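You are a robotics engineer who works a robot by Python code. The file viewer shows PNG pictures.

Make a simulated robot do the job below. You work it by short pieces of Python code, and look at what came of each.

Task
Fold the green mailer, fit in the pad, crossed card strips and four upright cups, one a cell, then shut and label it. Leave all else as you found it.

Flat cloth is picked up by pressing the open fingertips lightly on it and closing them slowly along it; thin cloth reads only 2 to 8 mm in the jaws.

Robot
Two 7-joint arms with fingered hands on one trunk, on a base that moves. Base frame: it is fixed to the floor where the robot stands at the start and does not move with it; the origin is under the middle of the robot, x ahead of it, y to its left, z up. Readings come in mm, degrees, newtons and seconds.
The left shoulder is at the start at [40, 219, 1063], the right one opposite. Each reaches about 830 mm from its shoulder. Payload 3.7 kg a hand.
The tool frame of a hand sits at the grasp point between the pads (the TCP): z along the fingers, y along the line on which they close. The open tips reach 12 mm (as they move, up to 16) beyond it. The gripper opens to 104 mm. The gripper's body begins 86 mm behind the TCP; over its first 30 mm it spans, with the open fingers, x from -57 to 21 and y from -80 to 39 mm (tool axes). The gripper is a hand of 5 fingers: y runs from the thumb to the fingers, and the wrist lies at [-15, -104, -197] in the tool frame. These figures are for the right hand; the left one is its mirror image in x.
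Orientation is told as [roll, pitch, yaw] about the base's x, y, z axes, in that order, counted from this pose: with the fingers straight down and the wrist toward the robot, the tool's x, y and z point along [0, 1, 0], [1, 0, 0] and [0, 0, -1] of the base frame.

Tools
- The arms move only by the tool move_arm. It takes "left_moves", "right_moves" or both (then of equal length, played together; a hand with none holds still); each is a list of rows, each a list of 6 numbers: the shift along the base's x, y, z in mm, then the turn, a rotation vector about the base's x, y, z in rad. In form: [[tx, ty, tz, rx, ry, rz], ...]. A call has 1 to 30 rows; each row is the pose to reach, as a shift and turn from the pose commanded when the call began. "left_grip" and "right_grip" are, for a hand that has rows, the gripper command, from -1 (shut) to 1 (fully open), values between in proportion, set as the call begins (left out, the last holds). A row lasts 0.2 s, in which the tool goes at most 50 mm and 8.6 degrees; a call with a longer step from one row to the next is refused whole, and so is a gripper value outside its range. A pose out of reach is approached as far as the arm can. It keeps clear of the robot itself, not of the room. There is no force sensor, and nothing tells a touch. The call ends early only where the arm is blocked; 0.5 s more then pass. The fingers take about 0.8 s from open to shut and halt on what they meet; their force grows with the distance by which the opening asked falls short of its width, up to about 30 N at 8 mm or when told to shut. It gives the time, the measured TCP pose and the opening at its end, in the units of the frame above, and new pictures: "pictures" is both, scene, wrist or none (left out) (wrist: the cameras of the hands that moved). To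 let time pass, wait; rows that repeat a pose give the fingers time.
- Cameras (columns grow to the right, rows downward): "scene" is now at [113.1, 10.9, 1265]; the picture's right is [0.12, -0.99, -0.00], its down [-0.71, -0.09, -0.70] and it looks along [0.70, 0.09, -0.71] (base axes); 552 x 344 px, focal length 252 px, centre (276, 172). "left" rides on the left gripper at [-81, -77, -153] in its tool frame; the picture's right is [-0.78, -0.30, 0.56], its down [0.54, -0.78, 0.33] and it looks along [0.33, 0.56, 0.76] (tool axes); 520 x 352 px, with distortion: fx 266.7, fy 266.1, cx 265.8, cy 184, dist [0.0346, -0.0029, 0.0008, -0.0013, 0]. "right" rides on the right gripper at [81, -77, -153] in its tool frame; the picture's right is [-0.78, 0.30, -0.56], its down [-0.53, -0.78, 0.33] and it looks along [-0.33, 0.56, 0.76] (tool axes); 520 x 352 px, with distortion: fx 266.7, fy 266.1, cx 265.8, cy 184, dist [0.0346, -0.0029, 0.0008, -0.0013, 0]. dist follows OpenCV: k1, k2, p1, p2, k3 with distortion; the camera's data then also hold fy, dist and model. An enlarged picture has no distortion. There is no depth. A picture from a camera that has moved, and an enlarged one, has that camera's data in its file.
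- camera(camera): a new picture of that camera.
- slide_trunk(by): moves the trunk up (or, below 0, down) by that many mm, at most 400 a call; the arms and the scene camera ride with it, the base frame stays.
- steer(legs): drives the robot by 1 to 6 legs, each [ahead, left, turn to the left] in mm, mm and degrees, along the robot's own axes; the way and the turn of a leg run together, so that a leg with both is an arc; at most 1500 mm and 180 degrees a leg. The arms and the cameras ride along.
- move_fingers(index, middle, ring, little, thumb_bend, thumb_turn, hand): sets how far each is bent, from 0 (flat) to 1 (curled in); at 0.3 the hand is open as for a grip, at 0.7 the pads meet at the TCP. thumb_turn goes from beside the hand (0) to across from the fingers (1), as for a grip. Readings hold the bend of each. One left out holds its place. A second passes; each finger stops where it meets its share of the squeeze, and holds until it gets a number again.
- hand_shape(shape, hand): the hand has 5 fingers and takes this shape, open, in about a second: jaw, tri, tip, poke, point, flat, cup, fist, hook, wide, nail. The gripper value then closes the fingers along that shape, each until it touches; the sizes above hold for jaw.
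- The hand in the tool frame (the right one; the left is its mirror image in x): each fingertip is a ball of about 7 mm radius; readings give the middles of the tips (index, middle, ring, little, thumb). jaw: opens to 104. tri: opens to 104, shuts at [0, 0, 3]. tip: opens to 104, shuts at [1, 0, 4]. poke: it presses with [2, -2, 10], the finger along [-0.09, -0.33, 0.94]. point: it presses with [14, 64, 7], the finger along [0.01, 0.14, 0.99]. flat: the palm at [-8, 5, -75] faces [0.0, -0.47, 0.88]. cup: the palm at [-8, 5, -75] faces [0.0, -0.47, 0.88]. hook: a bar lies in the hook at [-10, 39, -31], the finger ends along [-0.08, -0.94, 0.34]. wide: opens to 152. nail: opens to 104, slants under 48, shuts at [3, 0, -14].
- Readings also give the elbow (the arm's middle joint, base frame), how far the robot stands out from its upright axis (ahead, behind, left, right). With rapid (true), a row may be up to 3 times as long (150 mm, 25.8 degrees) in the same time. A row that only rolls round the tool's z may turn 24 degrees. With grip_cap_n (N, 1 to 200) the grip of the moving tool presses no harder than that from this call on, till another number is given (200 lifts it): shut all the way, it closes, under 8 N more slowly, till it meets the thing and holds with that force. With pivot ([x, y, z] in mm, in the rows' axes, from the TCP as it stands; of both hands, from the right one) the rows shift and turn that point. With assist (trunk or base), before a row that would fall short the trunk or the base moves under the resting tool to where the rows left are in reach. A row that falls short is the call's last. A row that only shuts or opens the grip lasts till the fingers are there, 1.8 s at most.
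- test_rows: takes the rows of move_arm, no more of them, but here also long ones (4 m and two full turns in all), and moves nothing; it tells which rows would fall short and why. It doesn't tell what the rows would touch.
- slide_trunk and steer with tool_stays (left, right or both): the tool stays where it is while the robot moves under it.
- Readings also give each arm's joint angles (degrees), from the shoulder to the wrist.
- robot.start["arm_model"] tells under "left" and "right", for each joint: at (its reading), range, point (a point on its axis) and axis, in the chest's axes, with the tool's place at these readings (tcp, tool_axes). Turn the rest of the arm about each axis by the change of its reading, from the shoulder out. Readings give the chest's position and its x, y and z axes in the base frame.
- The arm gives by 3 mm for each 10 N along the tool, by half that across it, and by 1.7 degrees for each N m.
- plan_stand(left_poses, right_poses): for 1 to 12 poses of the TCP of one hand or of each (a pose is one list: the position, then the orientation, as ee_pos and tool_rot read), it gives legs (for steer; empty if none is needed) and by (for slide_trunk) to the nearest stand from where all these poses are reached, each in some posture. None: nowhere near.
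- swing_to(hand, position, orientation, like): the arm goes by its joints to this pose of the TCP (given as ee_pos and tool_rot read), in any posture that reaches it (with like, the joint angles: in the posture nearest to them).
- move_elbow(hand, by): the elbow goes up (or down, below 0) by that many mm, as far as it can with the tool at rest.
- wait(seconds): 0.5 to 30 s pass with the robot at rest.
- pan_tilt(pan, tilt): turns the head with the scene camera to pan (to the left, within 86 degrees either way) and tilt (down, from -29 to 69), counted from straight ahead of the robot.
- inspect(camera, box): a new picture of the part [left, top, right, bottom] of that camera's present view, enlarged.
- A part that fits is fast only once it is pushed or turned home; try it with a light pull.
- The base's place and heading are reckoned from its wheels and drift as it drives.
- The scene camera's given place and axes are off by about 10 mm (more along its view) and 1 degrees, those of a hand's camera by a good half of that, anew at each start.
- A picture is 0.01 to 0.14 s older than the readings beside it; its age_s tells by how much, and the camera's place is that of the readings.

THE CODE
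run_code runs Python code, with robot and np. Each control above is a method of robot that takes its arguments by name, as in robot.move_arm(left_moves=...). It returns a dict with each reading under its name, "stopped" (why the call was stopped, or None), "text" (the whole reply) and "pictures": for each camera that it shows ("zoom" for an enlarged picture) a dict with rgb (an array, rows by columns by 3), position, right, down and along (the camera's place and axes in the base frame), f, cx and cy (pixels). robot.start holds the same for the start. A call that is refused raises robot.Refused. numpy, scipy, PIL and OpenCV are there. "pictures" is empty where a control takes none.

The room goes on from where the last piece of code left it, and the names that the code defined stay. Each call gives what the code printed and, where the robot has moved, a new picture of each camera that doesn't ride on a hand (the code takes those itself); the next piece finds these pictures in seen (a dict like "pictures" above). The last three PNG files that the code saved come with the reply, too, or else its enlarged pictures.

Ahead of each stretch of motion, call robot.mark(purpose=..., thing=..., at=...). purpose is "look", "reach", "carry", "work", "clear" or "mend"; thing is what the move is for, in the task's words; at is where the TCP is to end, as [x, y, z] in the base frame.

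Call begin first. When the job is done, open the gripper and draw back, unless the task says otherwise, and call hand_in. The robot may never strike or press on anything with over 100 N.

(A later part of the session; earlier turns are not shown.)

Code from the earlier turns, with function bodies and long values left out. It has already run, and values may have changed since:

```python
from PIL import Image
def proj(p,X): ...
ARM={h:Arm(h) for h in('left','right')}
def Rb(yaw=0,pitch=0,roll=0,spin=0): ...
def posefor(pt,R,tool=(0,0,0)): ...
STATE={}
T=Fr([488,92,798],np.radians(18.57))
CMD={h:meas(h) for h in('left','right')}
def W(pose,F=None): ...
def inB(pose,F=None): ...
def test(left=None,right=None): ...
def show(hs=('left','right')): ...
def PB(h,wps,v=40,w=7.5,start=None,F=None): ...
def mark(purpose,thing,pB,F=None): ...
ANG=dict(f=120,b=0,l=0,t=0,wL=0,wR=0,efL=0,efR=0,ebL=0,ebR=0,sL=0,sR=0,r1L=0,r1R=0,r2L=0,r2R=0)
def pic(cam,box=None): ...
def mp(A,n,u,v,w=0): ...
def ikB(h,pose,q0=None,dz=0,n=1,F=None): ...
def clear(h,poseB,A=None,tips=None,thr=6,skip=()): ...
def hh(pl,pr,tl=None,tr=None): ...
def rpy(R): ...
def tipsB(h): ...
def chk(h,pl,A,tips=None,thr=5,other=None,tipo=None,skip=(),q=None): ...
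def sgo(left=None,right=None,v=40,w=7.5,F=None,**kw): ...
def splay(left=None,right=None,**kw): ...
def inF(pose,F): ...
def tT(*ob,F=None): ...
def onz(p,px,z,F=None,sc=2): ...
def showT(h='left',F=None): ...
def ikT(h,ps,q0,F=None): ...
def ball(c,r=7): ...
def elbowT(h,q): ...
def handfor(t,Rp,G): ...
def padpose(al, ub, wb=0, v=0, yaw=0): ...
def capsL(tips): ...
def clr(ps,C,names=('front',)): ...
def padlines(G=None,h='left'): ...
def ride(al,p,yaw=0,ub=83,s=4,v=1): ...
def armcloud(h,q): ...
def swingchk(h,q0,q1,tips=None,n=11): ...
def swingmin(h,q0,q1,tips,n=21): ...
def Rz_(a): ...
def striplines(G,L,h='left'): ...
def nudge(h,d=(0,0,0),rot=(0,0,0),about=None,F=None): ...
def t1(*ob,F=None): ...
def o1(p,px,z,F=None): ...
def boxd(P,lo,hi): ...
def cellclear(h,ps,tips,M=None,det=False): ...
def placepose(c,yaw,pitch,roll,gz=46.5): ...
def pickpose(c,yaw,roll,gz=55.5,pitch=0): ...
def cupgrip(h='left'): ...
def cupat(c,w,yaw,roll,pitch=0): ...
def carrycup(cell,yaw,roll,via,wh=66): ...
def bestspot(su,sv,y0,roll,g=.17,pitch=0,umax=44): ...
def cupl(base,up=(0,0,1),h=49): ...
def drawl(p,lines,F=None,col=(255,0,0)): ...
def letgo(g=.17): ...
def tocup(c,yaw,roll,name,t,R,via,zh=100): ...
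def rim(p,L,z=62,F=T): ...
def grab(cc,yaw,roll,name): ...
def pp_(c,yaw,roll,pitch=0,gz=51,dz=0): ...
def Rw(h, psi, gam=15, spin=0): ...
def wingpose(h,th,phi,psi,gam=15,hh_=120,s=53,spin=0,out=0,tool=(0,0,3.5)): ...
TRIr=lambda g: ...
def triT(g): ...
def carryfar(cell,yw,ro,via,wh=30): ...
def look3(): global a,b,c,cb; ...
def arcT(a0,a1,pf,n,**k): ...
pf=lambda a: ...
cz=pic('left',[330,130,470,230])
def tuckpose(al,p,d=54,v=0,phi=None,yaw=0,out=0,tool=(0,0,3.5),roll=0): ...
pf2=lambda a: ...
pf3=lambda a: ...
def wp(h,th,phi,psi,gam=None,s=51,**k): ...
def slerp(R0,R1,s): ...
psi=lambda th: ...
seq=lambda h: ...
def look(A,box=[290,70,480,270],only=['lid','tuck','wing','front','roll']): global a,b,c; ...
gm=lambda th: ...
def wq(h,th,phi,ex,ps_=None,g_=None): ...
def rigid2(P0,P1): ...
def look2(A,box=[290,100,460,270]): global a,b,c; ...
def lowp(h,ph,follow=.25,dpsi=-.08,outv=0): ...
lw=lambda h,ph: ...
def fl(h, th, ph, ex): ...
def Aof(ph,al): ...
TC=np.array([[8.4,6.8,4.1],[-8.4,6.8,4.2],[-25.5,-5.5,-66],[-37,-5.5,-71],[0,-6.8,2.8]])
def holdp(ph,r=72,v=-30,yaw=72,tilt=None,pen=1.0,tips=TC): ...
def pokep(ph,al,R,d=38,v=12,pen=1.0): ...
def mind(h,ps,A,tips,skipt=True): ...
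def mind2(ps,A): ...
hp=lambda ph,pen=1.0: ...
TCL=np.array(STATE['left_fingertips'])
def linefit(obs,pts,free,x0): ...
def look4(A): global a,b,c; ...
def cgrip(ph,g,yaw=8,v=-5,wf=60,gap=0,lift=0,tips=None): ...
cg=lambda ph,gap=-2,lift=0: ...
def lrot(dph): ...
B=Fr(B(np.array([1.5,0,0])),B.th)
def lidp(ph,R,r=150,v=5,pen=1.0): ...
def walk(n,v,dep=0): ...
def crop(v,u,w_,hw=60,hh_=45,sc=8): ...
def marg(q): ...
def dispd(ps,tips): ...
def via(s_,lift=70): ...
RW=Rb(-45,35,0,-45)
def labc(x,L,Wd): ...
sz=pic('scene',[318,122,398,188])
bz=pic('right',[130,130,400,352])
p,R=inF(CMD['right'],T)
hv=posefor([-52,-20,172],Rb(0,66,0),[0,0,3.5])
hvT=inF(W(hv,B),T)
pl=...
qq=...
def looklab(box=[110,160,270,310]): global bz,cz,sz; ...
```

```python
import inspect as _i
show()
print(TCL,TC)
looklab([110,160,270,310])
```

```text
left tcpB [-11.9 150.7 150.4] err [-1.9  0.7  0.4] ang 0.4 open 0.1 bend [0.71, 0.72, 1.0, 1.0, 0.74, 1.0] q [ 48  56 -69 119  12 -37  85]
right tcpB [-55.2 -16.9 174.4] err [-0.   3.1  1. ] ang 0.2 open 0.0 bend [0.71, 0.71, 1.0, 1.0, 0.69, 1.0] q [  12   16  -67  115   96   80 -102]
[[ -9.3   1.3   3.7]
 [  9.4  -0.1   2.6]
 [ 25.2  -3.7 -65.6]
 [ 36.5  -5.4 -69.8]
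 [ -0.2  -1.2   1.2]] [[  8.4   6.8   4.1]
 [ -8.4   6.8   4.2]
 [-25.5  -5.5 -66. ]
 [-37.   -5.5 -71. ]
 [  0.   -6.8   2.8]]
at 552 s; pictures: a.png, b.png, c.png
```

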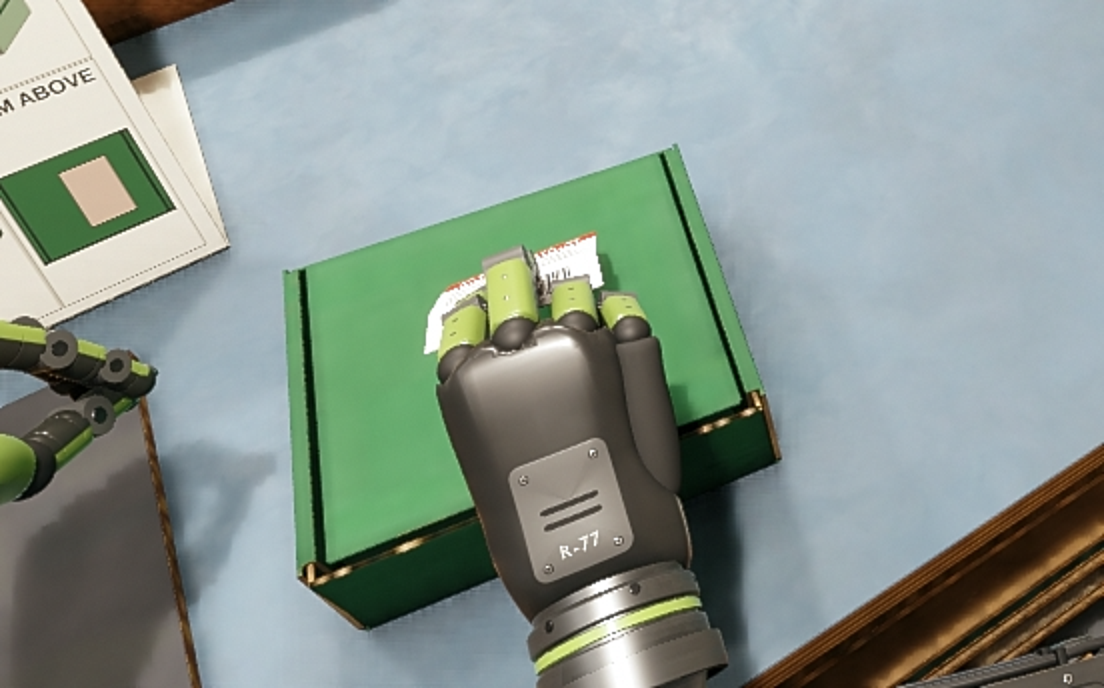

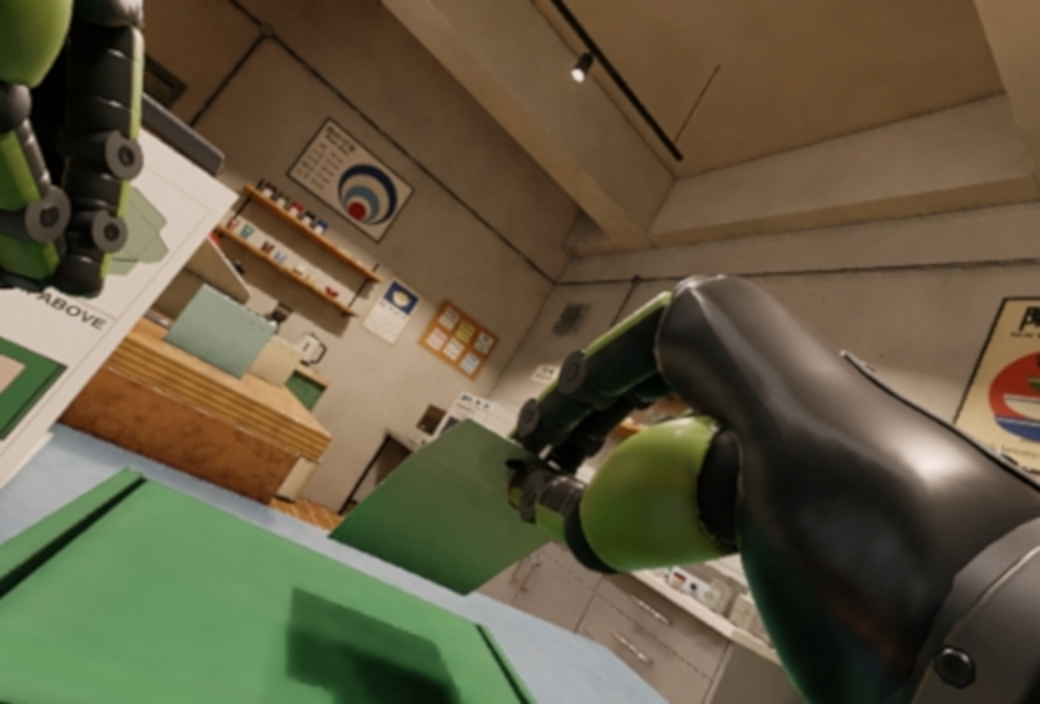

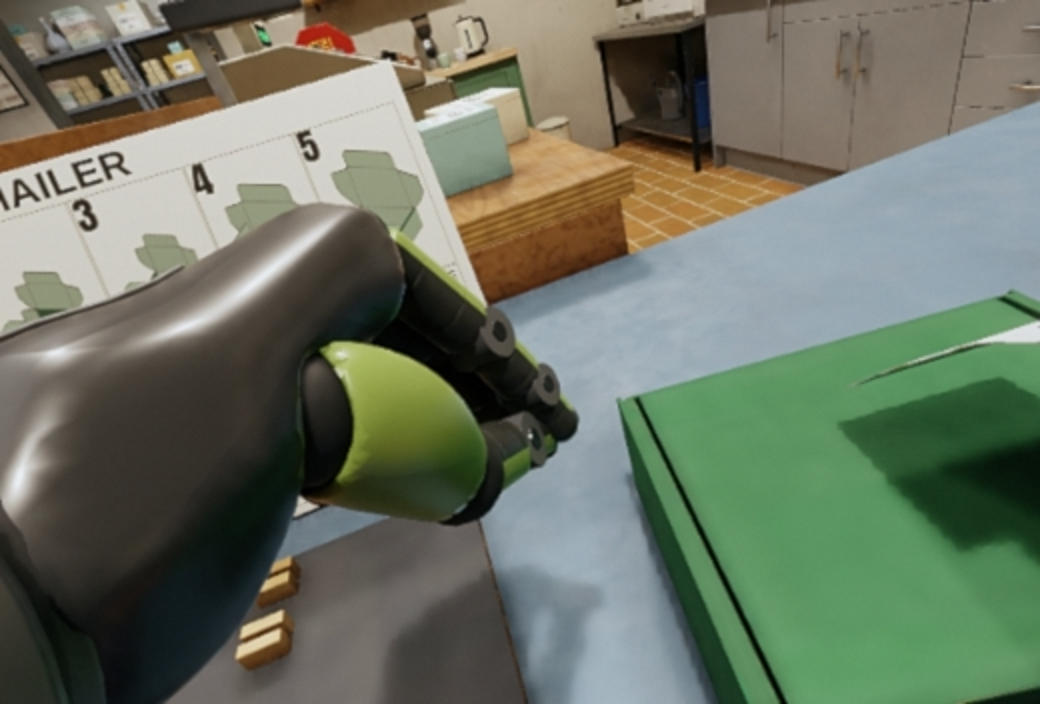

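```python
print('farL s+r',tT((sz,(447,287)),(bz,(329,537)),F=B))
print('farL r+l',tT((cz,(852,386)),(bz,(329,537)),F=B))
print('farL s+l',tT((cz,(852,386)),(sz,(447,287)),F=B))
print('farR s+r',tT((sz,(596,233)),(bz,(466,594)),F=B))
print('nearL s+r',tT((sz,(424,353)),(bz,(468,419)),F=B))
# lid corners: back-left wall top outer
for nm,px in dict(BL=(285,271),BR=(676,145),FR=(765,392),FL=(301,574)).items(): print(nm,onz(sz,px,81,B).round(1))
print('BL left cam',onz(cz,(619,402),81,B).round(1),'BR',onz(cz,(1012,292),81,B).round(1))
print('BL right cam',onz(bz,(128,468),81,B).round(1),'BR',onz(bz,(483,625),81,B).round(1))
print('BL r+l',tT((cz,(619,402)),(bz,(128,468)),F=B),'BR r+l',tT((cz,(1012,292)),(bz,(483,625)),F=B))
print(tipsB('right'))
z1=pic('right',[140,180,300,320]);Image.fromarray(z1['rgb']).resize((1040,704),Image.BICUBIC).save('b.png');print(z1['rgb'].shape)
z2=pic('left',[400,130,520,220]);Image.fromarray(z2['rgb']).resize((1040,704),Image.BICUBIC).save('c.png')
```

```text
farL s+r (array([ 23.1,  18.9, 103.3]), [0.4, 0.4])
farL r+l (array([ 21.1,  18.9, 104.5]), [0.9, 0.9])
farL s+l (array([ 21.4,  18.1, 104.9]), [0.2, 0.2])
farR s+r (array([ 26.4, -56.4, 104.2]), [2.0, 2.0])
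nearL s+r (array([-61.5,  16.3, 174.6]), [0.9, 0.9])
BL [ 85.7 102.7  81. ]
BR [  86.3 -112.3   81. ]
FR [ -85.4 -114.1   81. ]
FL [-86.7 101.2  81. ]
BL left cam [ 82.  107.3  81. ] BR [  84.8 -104.9   81. ]
BL right cam [ 79.4 106.9  81. ] BR [ 79.4 -99.4  81. ]
BL r+l (array([ 83.1, 107.3,  80. ]), [0.1, 0.1]) BR r+l (array([  84.6, -103.4,   80.4]), [1.4, 1.4])
[[ -49.5   -8.6  176.3]
 [ -50.7  -25.6  176.2]
 [-116.5  -41.3  197.3]
 [-121.7  -54.2  197.1]
 [ -57.   -17.3  167.4]]
(353, 520, 3)
at 552 s; pictures: b.png, c.png
```

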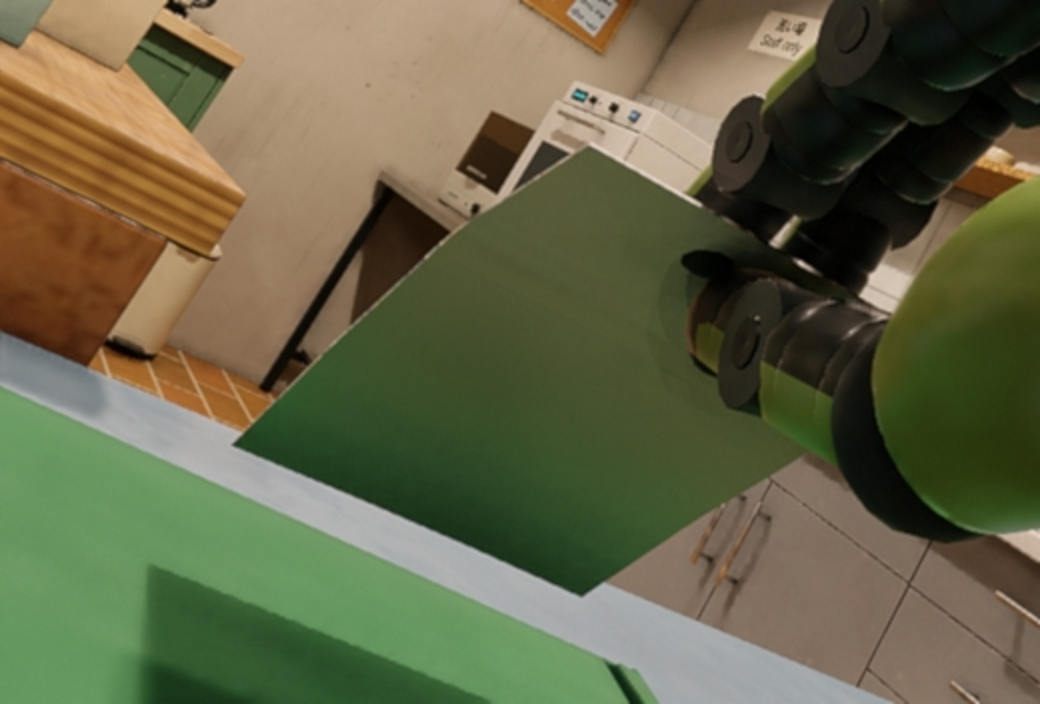

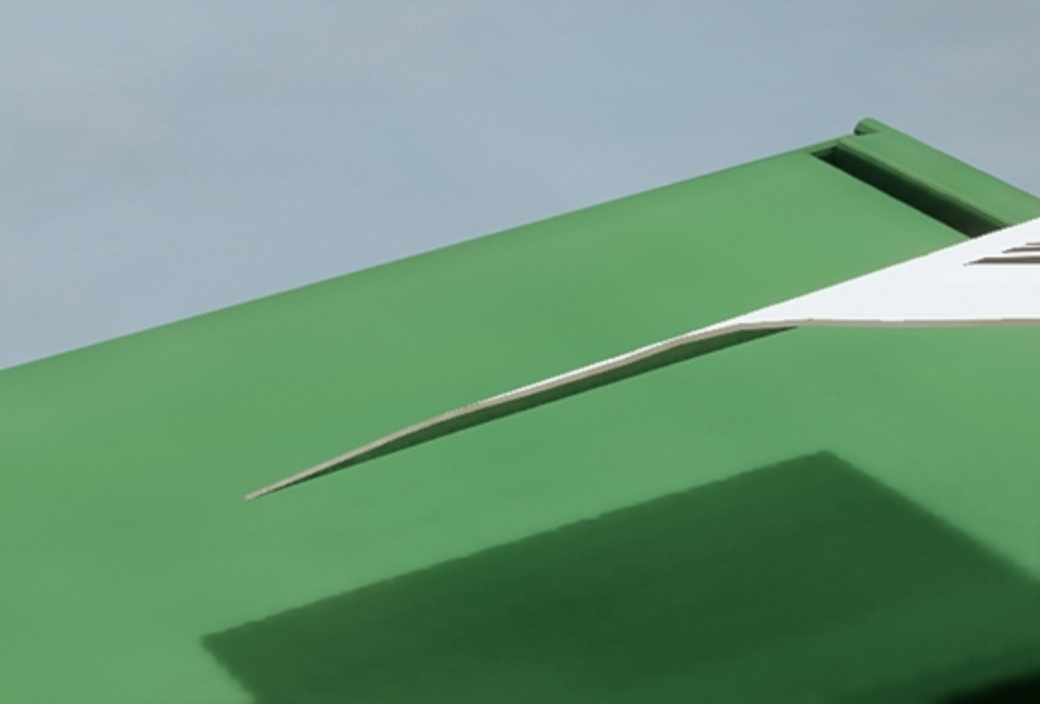

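```python
print(onz(bz,(329,537),104.3,B),onz(bz,(466,594),104.3,B),onz(sz,(447,287),104.3,B),onz(sz,(596,233),104.3,B))
print(ANG)
```

```text
[ 19.75  19.91 104.3 ] [ 30.44 -56.37 104.3 ] [ 22.11  18.3  104.3 ] [ 24.67 -58.08 104.3 ]
{'f': np.float64(84.76801208222022), 'b': 90.3, 'l': 90.2, 't': 90, 'wL': 89, 'wR': 89, 'efL': 90, 'efR': 90, 'ebL': 90, 'ebR': 90, 'sL': 90, 'sR': 90, 'r1L': 90, 'r1R': 90, 'r2L': 90, 'r2R': 90}
at 552 s; pictures: none, as the robot has not moved
```

```python
print(mp(Aof(90,92),'lid',165+86,0,-2.5))
A90=Aof(90,92)
tr=TRIr(-1)
for pit in (58,62,66):
  pr=posefor([-43,-20,99.5],Rb(-1.5,pit,0),[0,0,3.5])
  q,e=ikB('right',pr);print(pit,q.round(),e,clear('right',pr,A90,tr,8))
  for g in (-0.8,-0.6): print('   open',g,clear('right',pr,A90,TRIr(g),8),(TRIr(g)[[0,4]]@pr[1].T+pr[0]).round(1))
pr=posefor([-43,-20,99.5],Rb(-1.5,62,0),[0,0,3.5])
for R,nm in [(RW,'RW'),(Rb(-60,35,0,-45),'60'),(Rb(-75,40,0,-30),'75'),(Rb(-90,40,0,0),'90'),(Rb(-90,45,0,-20),'90b'),(Rb(-70,45,0,-20),'70b'),(Rb(-60,45,0,0),'60c'),(Rb(-75,45,0,0),'75c')]:
  pl=lidp(90,R,86-42,-20,1);q,e=ikB('left',pl);print(nm,pl[0].round(),q.round(),round(e,1),hh(pl,pr,TCL,tr),clear('left',pl,A90,TCL,6),(TCL[[0,1,4]]@R.T+pl[0]).round())
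```

```text
[-0.11  0.   81.2 ]
58 [ 10.  15. -65. 106. 101.  80. -96.] 0.04906361426797826 ['lid-t4 1', 'lid-th -2', 'tuck-th 5']
   open -0.8 ['lid-t4 -4', 'lid-th -6', 'tuck-t4 4', 'tuck-th 0'] [[-36.4 -11.5 108.4]
 [-50.  -20.   89.2]]
   open -0.6 ['front-th 5', 'lid-t4 -8', 'lid-th -10', 'tuck-t4 -1', 'tuck-th -4'] [[-33.6 -11.6 112.9]
 [-52.8 -19.7  84.7]]
62 [ 10.  15. -67. 103.  97.  80. -92.] 0.07036752389877791 ['lid-t4 -1', 'lid-th -3', 'tuck-th 4']
   open -0.8 ['front-th 7', 'lid-t4 -6', 'lid-th -8', 'tuck-t4 4', 'tuck-th -1'] [[-37.  -11.5 108.8]
 [-49.3 -20.   88.7]]
   open -0.6 ['front-th 3', 'lid-t4 -8', 'lid-th -10', 'tuck-t4 0', 'tuck-th -6'] [[-34.5 -11.6 113.5]
 [-51.8 -19.8  84.1]]
66 [ 11.  15. -68. 100.  92.  81. -88.] 0.24326568143393695 ['front-th 8', 'lid-t4 -3', 'lid-th -5', 'tuck-t4 8', 'tuck-th 2']
   open -0.8 ['front-th 4', 'lid-t4 -7', 'lid-th -10', 'tuck-t4 4', 'tuck-th -3'] [[-37.7 -11.5 109.2]
 [-48.5 -20.   88.3]]
   open -0.6 ['front-th 0', 'lid-t4 -8', 'lid-th -10', 'tuck-t4 2', 'tuck-th -7'] [[-35.5 -11.6 114.1]
 [-50.7 -19.8  83.5]]
RW [ 40. -18.  93.] [ 45.  22. -73. 100.  -4. -49.  87.] 0.1 wrist-f0 14 ['lid-t0 6', 'lid-t1 -1', 'lid-t4 3', 'lid-th 6'] [[ 42. -28.  94.]
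 [ 42. -11.  87.]
 [ 40. -19.  92.]]
60 [ 41. -18.  93.] [ 53.  27. -79.  95.  13. -30.  76.] 0.0 cam-palm 32 ['lid-t0 6', 'lid-t1 -1', 'lid-t4 3', 'lid-th 6'] [[ 40. -28.  94.]
 [ 44. -11.  87.]
 [ 40. -19.  92.]]
75 [ 41. -18.  92.] [  71.   27. -104.   78.   23.   14.   69.] 0.0 th-t0 46 ['lid-t0 4', 'lid-t1 -1', 'lid-t4 2', 'lid-th 2'] [[ 36. -26.  93.]
 [ 49. -13.  87.]
 [ 40. -18.  91.]]
90 [ 42. -17.  89.] [  72.    6. -110.   31.    3.   71.   66.] 0.1 f0-t0 56 ['lid-t0 -1', 'lid-t1 -1', 'lid-t4 -1', 'lid-th -3'] [[ 33. -21.  87.]
 [ 51. -19.  87.]
 [ 42. -17.  88.]]
90b [ 42. -17.  91.] [  71.   15. -108.   49.   12.   53.   74.] 0.1 t0-t1 59 ['lid-t0 3', 'lid-t1 -1', 'lid-t4 0', 'lid-th -2'] [[ 34. -23.  92.]
 [ 51. -17.  87.]
 [ 41. -17.  90.]]
70b [ 41. -17.  91.] [ 60.  27. -91.  76.   6.  19.  70.] 0.0 th-t0 44 ['lid-t0 3', 'lid-t1 -1', 'lid-t4 0', 'lid-th -2'] [[ 35. -26.  92.]
 [ 49. -14.  87.]
 [ 40. -18.  90.]]
60c [ 40. -18.  89.] [ 56.  27. -84.  75.  -6.  22.  64.] 0.1 th-t0 42 ['lid-t0 -1', 'lid-t1 -1', 'lid-t4 -3', 'lid-th -5'] [[ 34. -25.  87.]
 [ 49. -14.  87.]
 [ 40. -18.  87.]]
75c [ 41. -17.  89.] [ 65.  20. -95.  57.  -1.  46.  65.] 0.1 f0-t0 55 ['lid-t0 -1', 'lid-t1 -1', 'lid-t4 -3', 'lid-th -5'] [[ 33. -23.  87.]
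 [ 51. -17.  87.]
 [ 41. -17.  87.]]
at 552 s; pictures: none, as the robot has not moved
```

```python
RP=Rb(-68,30,0,-12)
pl=lidp(90,RP,86-40,-20,1);print(pl[0],(TCL[[0,1,4]]@RP.T+pl[0]).round(1),clear('left',pl,A90,TCL,6))
for pit,w in ((56,103),(54,102)):
  pr=posefor([-42,-18,w],Rb(-1.5,pit,0),[0,0,3.5]);q,e=ikB('right',pr);print(q.round(),e,clear('right',pr,A90,tr,8),hh(pl,pr,TCL,tr))
print(ARM['right'].rng.round())
r1=posefor([-20,-18,155],Rb(-1.5,66,0),[0,0,3.5])
l1=(pl[0]+[12,62,32],RP)
print(hh(l1,r1,TCL,tr),ikB('left',l1)[0].round(),ikB('left',pl)[0].round())
PL=PB('left',[l1],25,6);PR=PB('right',[r1],10,5)
chk('left',PL,A90,TCL,other=PR,tipo=tr);print(test(PL,PR)[:300])
```

```text
[ 39.14 -18.15  90.48] [[ 32.7 -25.7  88.9]
 [ 47.5 -14.3  87.2]
 [ 38.6 -18.   88.9]] ['lid-t0 0', 'lid-t1 -1', 'lid-t4 0', 'lid-th 2']
[ 10.  14. -65. 108. 104.  80. -98.] 0.045108660930517464 ['lid-t4 5', 'lid-th 3'] th-t0 42
[  10.   14.  -64.  109.  106.   79. -100.] 0.06148823082660453 ['lid-t4 5', 'lid-th 3'] th-t0 42
[[ -66.  170.]
 [ -23.  147.]
 [-147.  147.]
 [   2.  144.]
 [-164.  164.]
 [-115.  115.]
 [-172.  172.]]
f0-t0 64 [  91.   27. -126.   78.   32.   23.   63.] [  82.   22. -117.   79.   28.   14.   60.]
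left 10 end q [  91.   27. -126.   78.   32.   23.   63.]
every row is in reach
left fingertips at the last pose, as now bent (base frame): [[703.0, 221.0, 924.0], [716.0, 234.0, 922.0], [709.0, 276.0, 978.0], [717.0, 286.0, 979.0], [708.0, 229.0, 925.0]]
right fingertips at the last pose, as now bent (base frame): [[646.0, 167.0, 961.0], [648.0, 150.0, 96
at 552 s; pictures: scene
```

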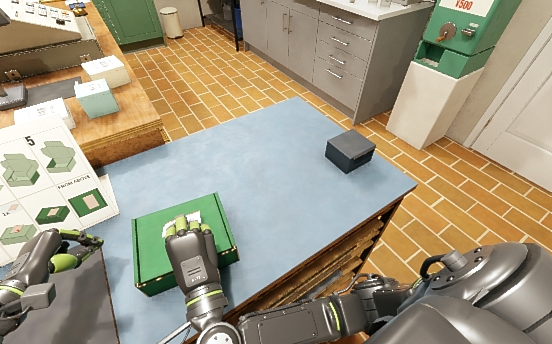

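```python
pr=posefor([-42,-18,103],Rb(-1.5,56,0),[0,0,3.5])
print('easel corner',onz(sz,(228,246),0,B).round())
for a in [(-50,30,0,-10),(-55,35,0,-10),(-55,40,0,-15),(-60,35,0,-12),(-60,40,0,-12),(-50,35,0,-10),(-45,30,0,-8),(-45,35,0,-8)]:
  R=Rb(*a);s=[]
  for u in (42,10):
    pl=lidp(90,R,86-u,-20,1);q,e=ikB('left',pl);s.append((q.round().astype(int).tolist(),hh(pl,pr,TCL,tr)))
  print(a,s,clear('left',pl,A90,TCL,6),(pl[0]+R@[-81,-77,-153]).round(),(pl[0]+R@[15,-104,-197]).round())
```

```text
easel corner [190. 165.   0.]
(-50, 30, 0, -10) [([66, 28, -94, 91, 19, -14, 58], 'cam-palm 15'), ([62, 31, -91, 99, 14, -19, 60], 'th-f0 6')] ['lid-t0 -0', 'lid-t1 -1', 'lid-t4 0', 'lid-th 2'] [-146.   21.  192.] [-116.  125.  208.]
(-55, 35, 0, -10) [([64, 29, -94, 87, 12, -3, 62], 'cam-palm 26'), ([61, 33, -92, 95, 9, -7, 62], 'th-t0 10')] ['lid-t0 0', 'lid-t1 -1', 'lid-t4 -0', 'lid-th -0'] [-147.   42.  180.] [-108.  143.  191.]
(-55, 40, 0, -15) [([55, 29, -84, 88, 2, -3, 68], 'cam-palm 23'), ([51, 33, -82, 96, -2, -7, 69], 'th-t0 9')] ['lid-t0 2', 'lid-t1 -1', 'lid-t4 0', 'lid-th -1'] [-152.   40.  174.] [-120.  144.  175.]
(-60, 35, 0, -12) [([68, 28, -99, 84, 16, 3, 62], 'cam-palm 34'), ([65, 32, -96, 93, 13, -2, 61], 'th-t0 13')] ['lid-t0 1', 'lid-t1 -1', 'lid-t4 0', 'lid-th 0'] [-142.   52.  182.] [-97. 151. 192.]
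(-60, 40, 0, -12) [([61, 29, -91, 83, 6, 7, 66], 'th-t0 35'), ([57, 33, -88, 91, 3, 3, 66], 'th-t0 13')] ['lid-t0 1', 'lid-t1 -1', 'lid-t4 0', 'lid-th -2'] [-145.   59.  170.] [-101.  158.  174.]
(-50, 35, 0, -10) [([60, 29, -88, 91, 8, -11, 64], 'cam-palm 15'), ([56, 32, -87, 98, 4, -15, 64], 'th-f0 6')] ['lid-t0 0', 'lid-t1 -1', 'lid-t4 -0', 'lid-th -0'] [-152.   28.  180.] [-122.  132.  191.]
(-45, 30, 0, -8) [([62, 28, -90, 93, 14, -20, 60], 'cam-palm 9'), ([59, 31, -88, 101, 10, -24, 61], 'th-f0 3')] ['lid-t0 -0', 'lid-t1 -1', 'lid-t4 -0', 'lid-th 1'] [-150.   11.  190.] [-125.  116.  208.]
(-45, 35, 0, -8) [([57, 29, -85, 93, 3, -16, 65], 'cam-palm 6'), ([53, 32, -84, 100, 0, -20, 66], 'th-f0 2')] ['lid-t0 -0', 'lid-t1 -1', 'lid-t4 -0', 'lid-th -0'] [-156.   17.  178.] [-132.  123.  191.]
at 552 s; pictures: none, as the robot has not moved
```

```python
RP=Rb(-53,29,0,-10)
pl=lidp(90,RP,86-40,-12,1);print(ikB('left',pl)[0].round(),hh(pl,pr,TCL,tr),(TCL[[0,1,4]]@RP.T+pl[0]).round(1))
l1=(pl[0]+[8,72,32],RP)
PL=PB('left',[l1],22,6);PR=PB('right',[r1],6,5)
print(hh(l1,r1,TCL,tr));chk('left',PL,A90,TCL,other=PR,tipo=tr)
mark('carry','label',r1[0])
splay(left=PL,right=PR)
looklab([120,180,250,305])
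```

```text
[ 70.  29. -99.  90.  24. -10.  56.] cam-palm 26 [[ 34.2 -19.3  88.5]
 [ 45.9  -4.7  87.2]
 [ 38.1 -10.4  88.7]]
f0-t0 72
left 8 end q [  83.   36. -111.   91.   34.    1.   54.]
left tcpB [ 46.5  59.9 122.5] err [-0.2 -1.7  0.2] ang 0.4 open 0.1 bend [0.71, 0.72, 1.0, 1.0, 0.74, 1.0] q [  83   37 -110   92   35    0   54]
right tcpB [-23.3 -18.6 156.3] err [-0.1 -0.7 -0.1] ang 0.2 open 0.0 bend [0.71, 0.71, 1.0, 1.0, 0.69, 1.0] q [ 15  15 -65 108  98  79 -98]
at 555 s; pictures: scene, a.png, b.png, c.png
```

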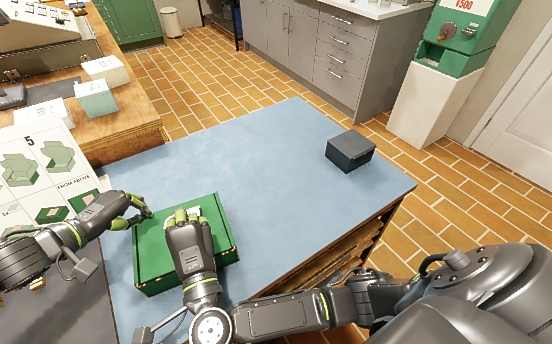

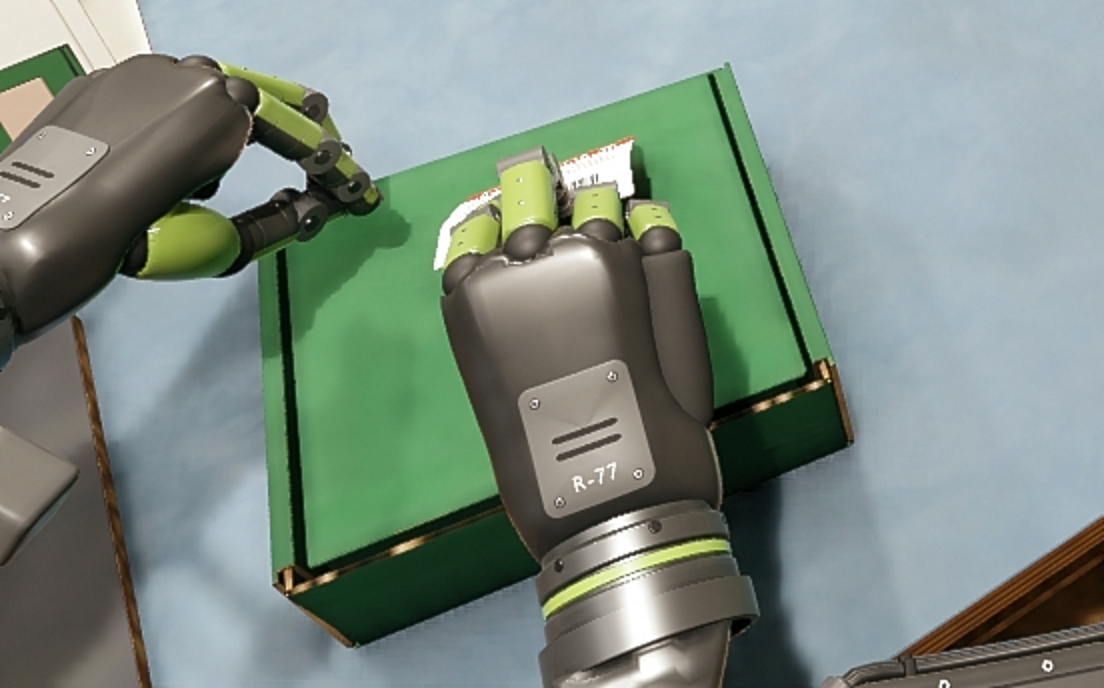

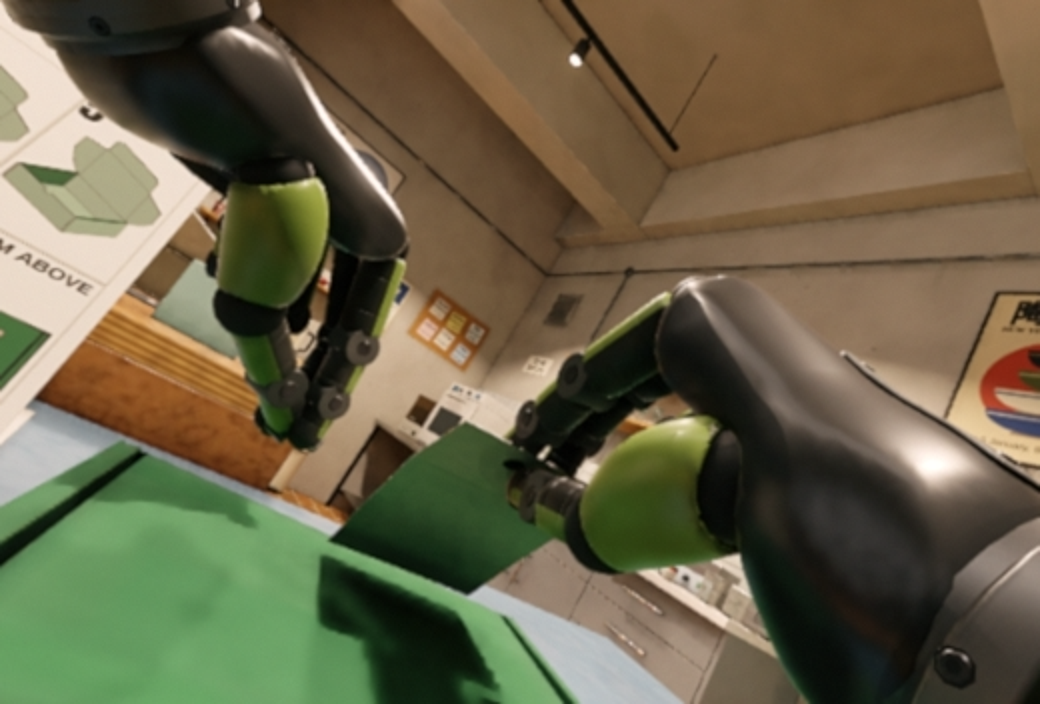

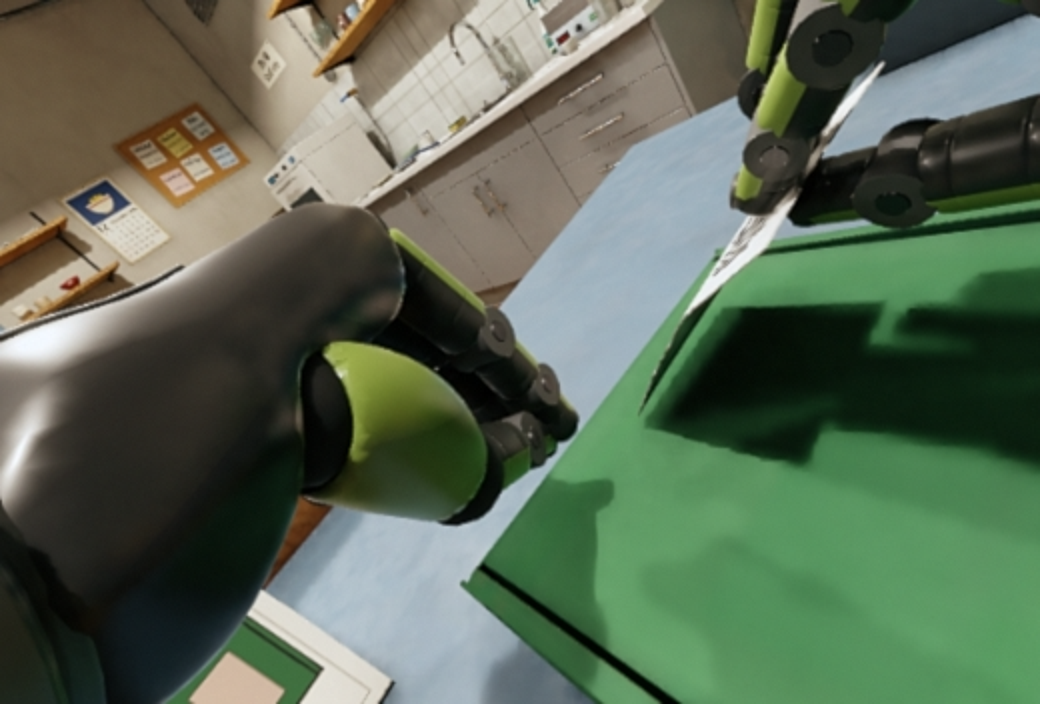

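```python
X,_=tT((cz,(640,414)),(bz,(328,540)),F=B);print('farL',X,_)
print('scene farL',onz(sz,(464,198),X[2],B).round(1),'farR',onz(sz,(633,137),X[2],B).round(1))
print('scene corners',[onz(sz,px,81,B).round(1) for px in [(727,65),(828,360),(277,574)]])
print('left BL',onz(cz,(463,584),81,B).round(1),'BR',onz(cz,(717,251),81,B).round(1), 'r+l BL',tT((cz,(463,584)),(bz,(122,440)),F=B),'BR',tT((cz,(717,251)),(bz,(507,616)),F=B))
z=pic('scene',[150,190,230,250]);Image.fromarray(z['rgb']).resize((1104,688),Image.BICUBIC).save('a.png')
zs=pic('scene',[30,150,125,240]);Image.fromarray(zs['rgb']).resize((1104,688),Image.BICUBIC).save('b.png')
```

```text
farL [51.8 15.5 84.9] [0.9, 0.9]
scene farL [55.1 15.6 84.9] farR [ 58.1 -61.   84.9]
scene corners [array([  86. , -111.8,   81. ]), array([ -83.7, -111.6,   81. ]), array([-84.3, 101.1,  81. ])]
left BL [ 83.  106.3  81. ] BR [  83.8 -104.4   81. ] r+l BL (array([ 85. , 106.7,  79.3]), [0.4, 0.4]) BR (array([  83.5, -102.6,   80.3]), [1.6, 1.6])
at 555 s; pictures: a.png, b.png
```

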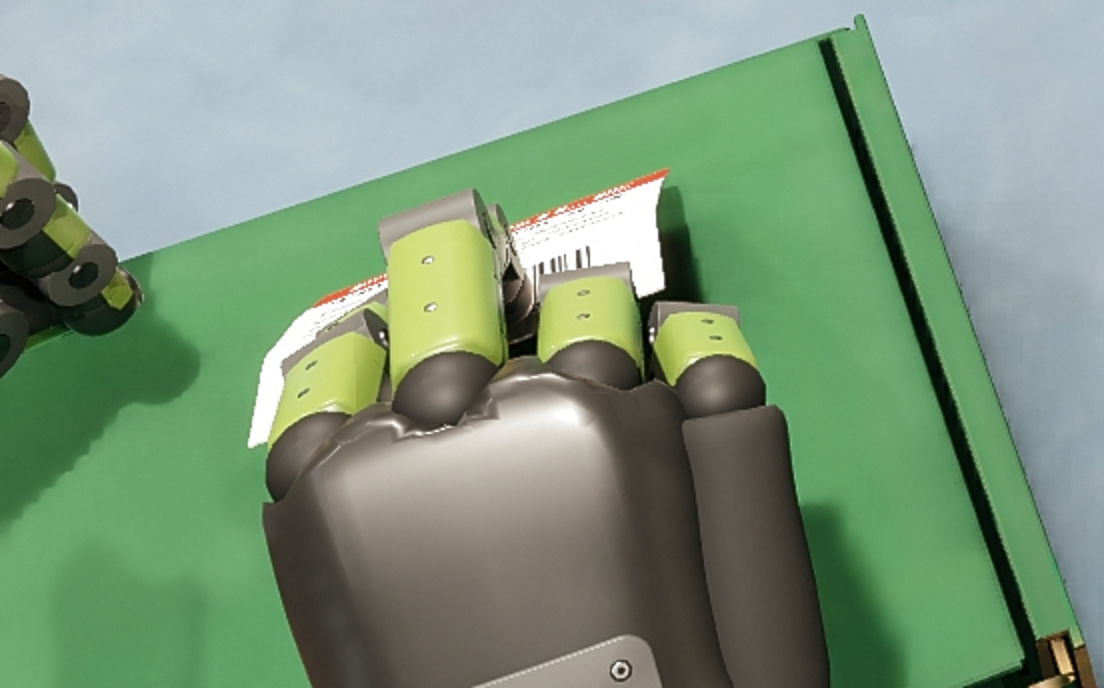

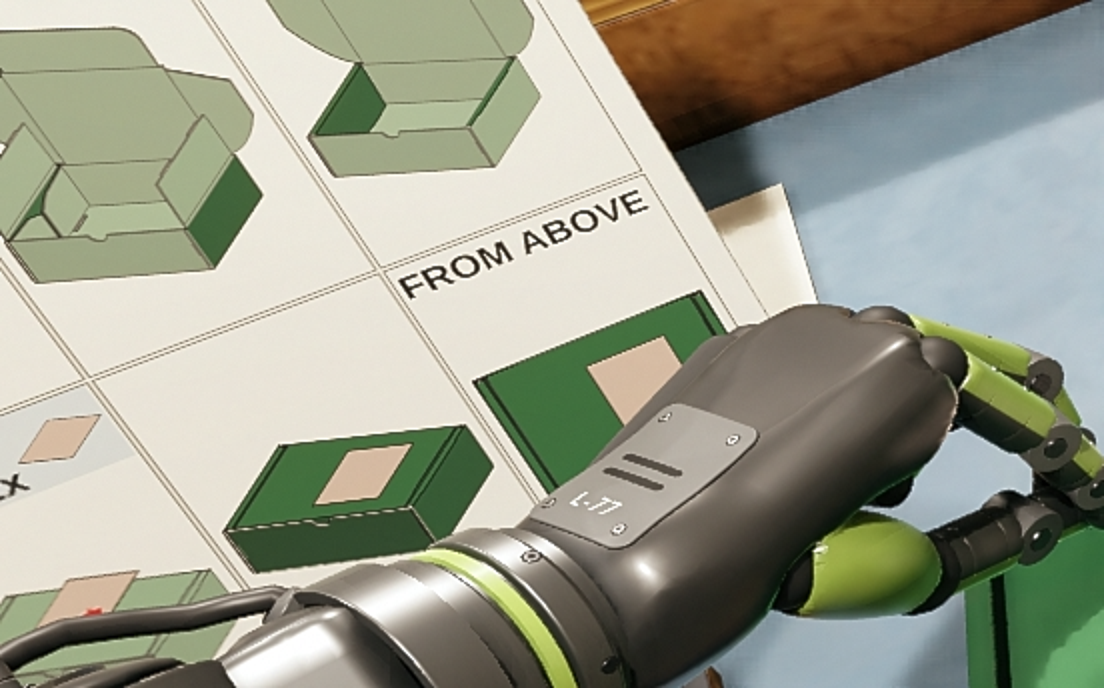

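```python
print('nearL',tT((cz,(884,62)),(bz,(468,421)),F=B))
yw=-2.3
wp=[posefor([u,-18,w],Rb(yw,p,0),[0,0,3.5])+(s,) for u,w,p,s in [(-18.5,150.5,66,5),(-29.5,136,64,9),(-37,121,61,9),(-40.5,111,58,8),(-43,104,56,6)]]
mark('carry','label',wp[-1][0])
sgo(right=wp,w=3)
looklab([120,180,250,305])
```

```text
nearL (array([-57. ,  18.2, 169.2]), [15.9, 15.9])
right tcpB [-46.2 -15.9 105.1] err [-0.3  2.  -0.8] ang 0.3 open 0.0 bend [0.71, 0.71, 1.0, 1.0, 0.69, 1.0] q [ 10  14 -65 108 104  81 -99]
at 557 s; pictures: scene, a.png, b.png, c.png
```

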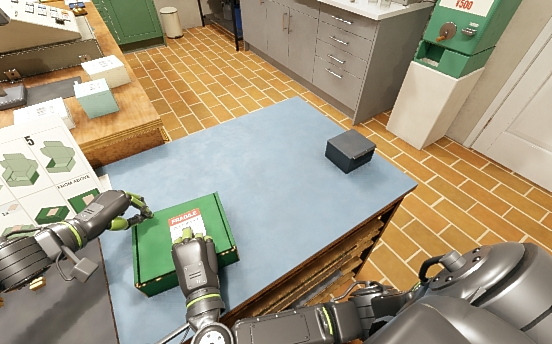

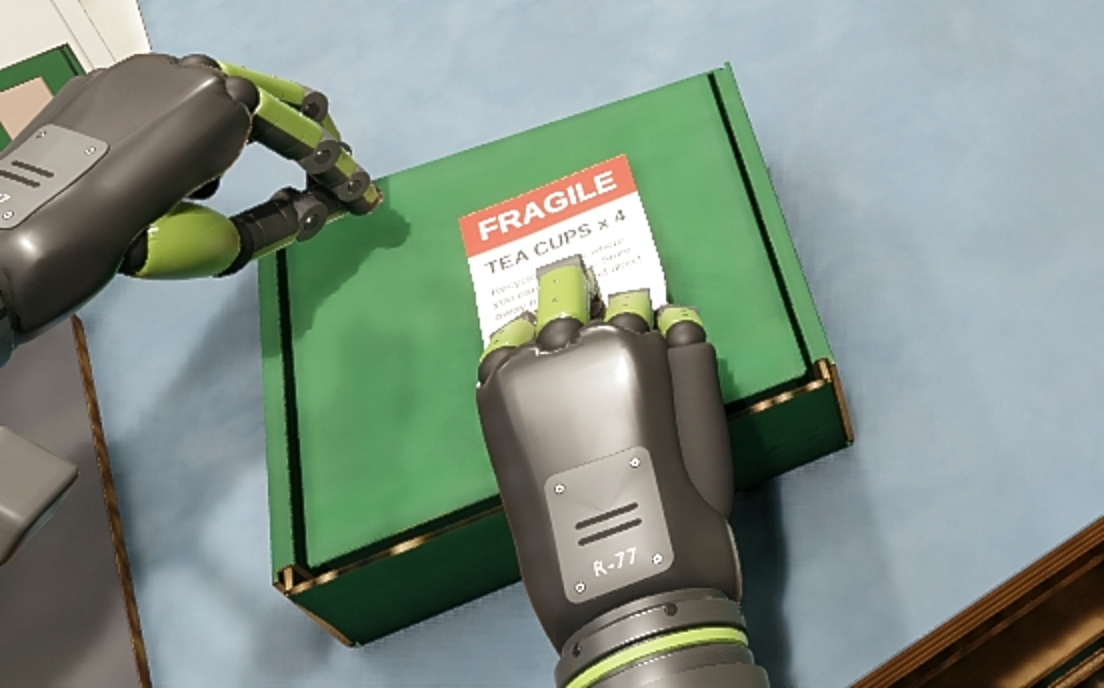

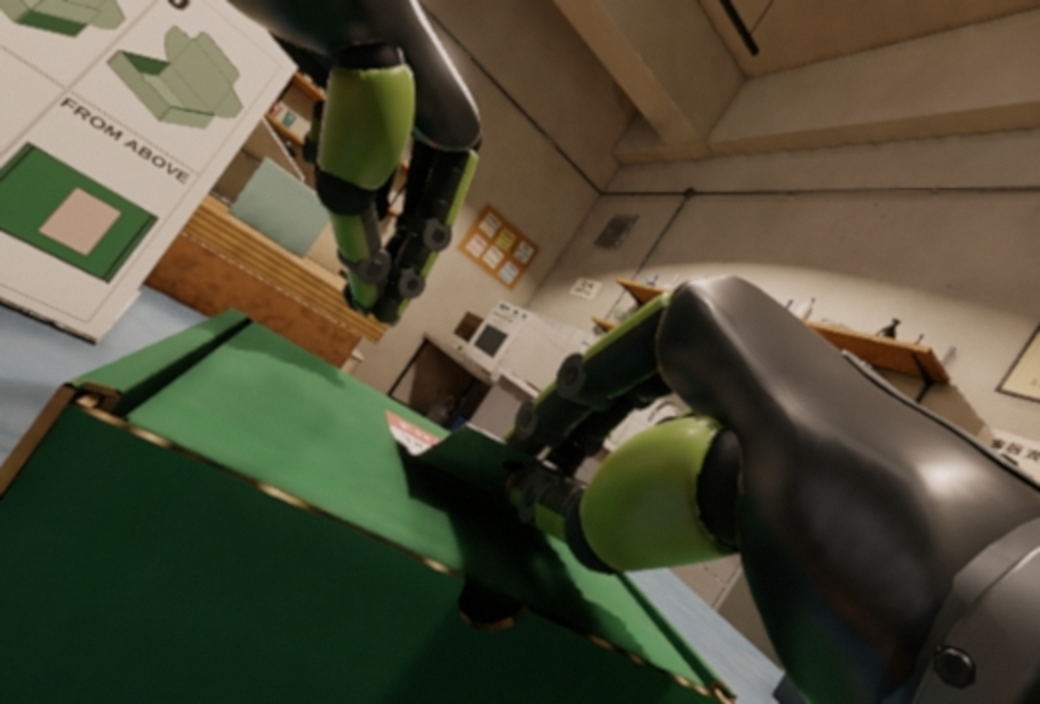

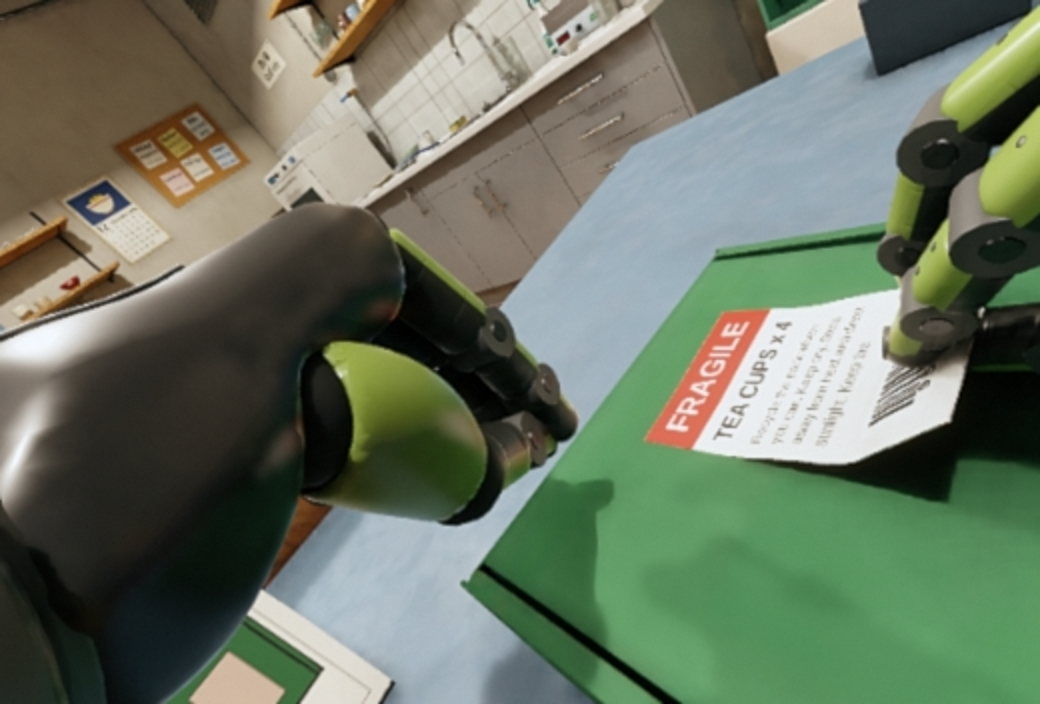

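```python
print('scene',[onz(sz,px,81,B).round(1) for px in [(459,218),(626,154),(481,330)]])
print('left',[onz(cz,px,80.5,B).round(1) for px in [(644,440),(722,311),(745,458)]])
print('right',onz(bz,(386,411),80.5,B).round(1),onz(bz,(233,309),80.5,B).round(1))
print(tipsB('right'))
```

```text
scene [array([47.9, 19.8, 81. ]), array([ 52.7, -55.7,  81. ]), array([-12.6,  18.1,  81. ])]
left [array([46.7, 23.5, 80.5]), array([ 53.5, -54.1,  80.5]), array([ 3.3, 21.9, 80.5])]
right [27.2 27.8 80.5] [ 62.9 105.7  80.5]
[[ -41.2   -7.3  105.3]
 [ -39.9  -24.8  107. ]
 [-103.5  -38.1  138.4]
 [-109.1  -50.8  139.1]
 [ -49.2  -16.2   98.6]]
at 557 s; pictures: none, as the robot has not moved
```

```python
def rect(p,w=81,ur=(-100,100),vr=(-120,120),s=3.4):
    U,V=np.meshgrid(np.arange(ur[1],ur[0],-1/s),np.arange(vr[1],vr[0],-1/s),indexing='ij')
    X=np.stack([U.ravel(),V.ravel(),np.full(U.size,float(w))],1)@B.R.T+B(np.zeros(3))
    uv=proj(p,X).reshape(U.shape+(2,)).astype(np.float32)
    import cv2
    im=cv2.remap(p['rgb'],uv[...,0]-.5,uv[...,1]-.5,cv2.INTER_CUBIC)
    return im
from PIL import ImageDraw
def tgt(im,du=0,dv=0,s=3.4):
    im=Image.fromarray(im);d=ImageDraw.Draw(im)
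    f=lambda u,v:((120-v-dv)*s,(100-u-du)*s)
    d.line([f(56.5,17.4),f(56.5,-57.4),f(-56.5,-57.4),f(-56.5,17.4),f(56.5,17.4)],fill=(0,0,255))
    d.line([f(86,106),f(86,-106),f(-86,-106),f(-86,106),f(86,106)],fill=(255,255,0))
    return im
tgt(rect(sz),0,-5.3).save('a.png')
z2=pic('left',[220,90,520,330]);tgt(rect(z2,80.5),-2,1).save('b.png')
z3=pic('left',[310,125,500,250]);Image.fromarray(z3['rgb']).resize((1040,704),Image.BICUBIC).save('c.png')
```

```text
at 557 s; pictures: a.png, b.png, c.png
```

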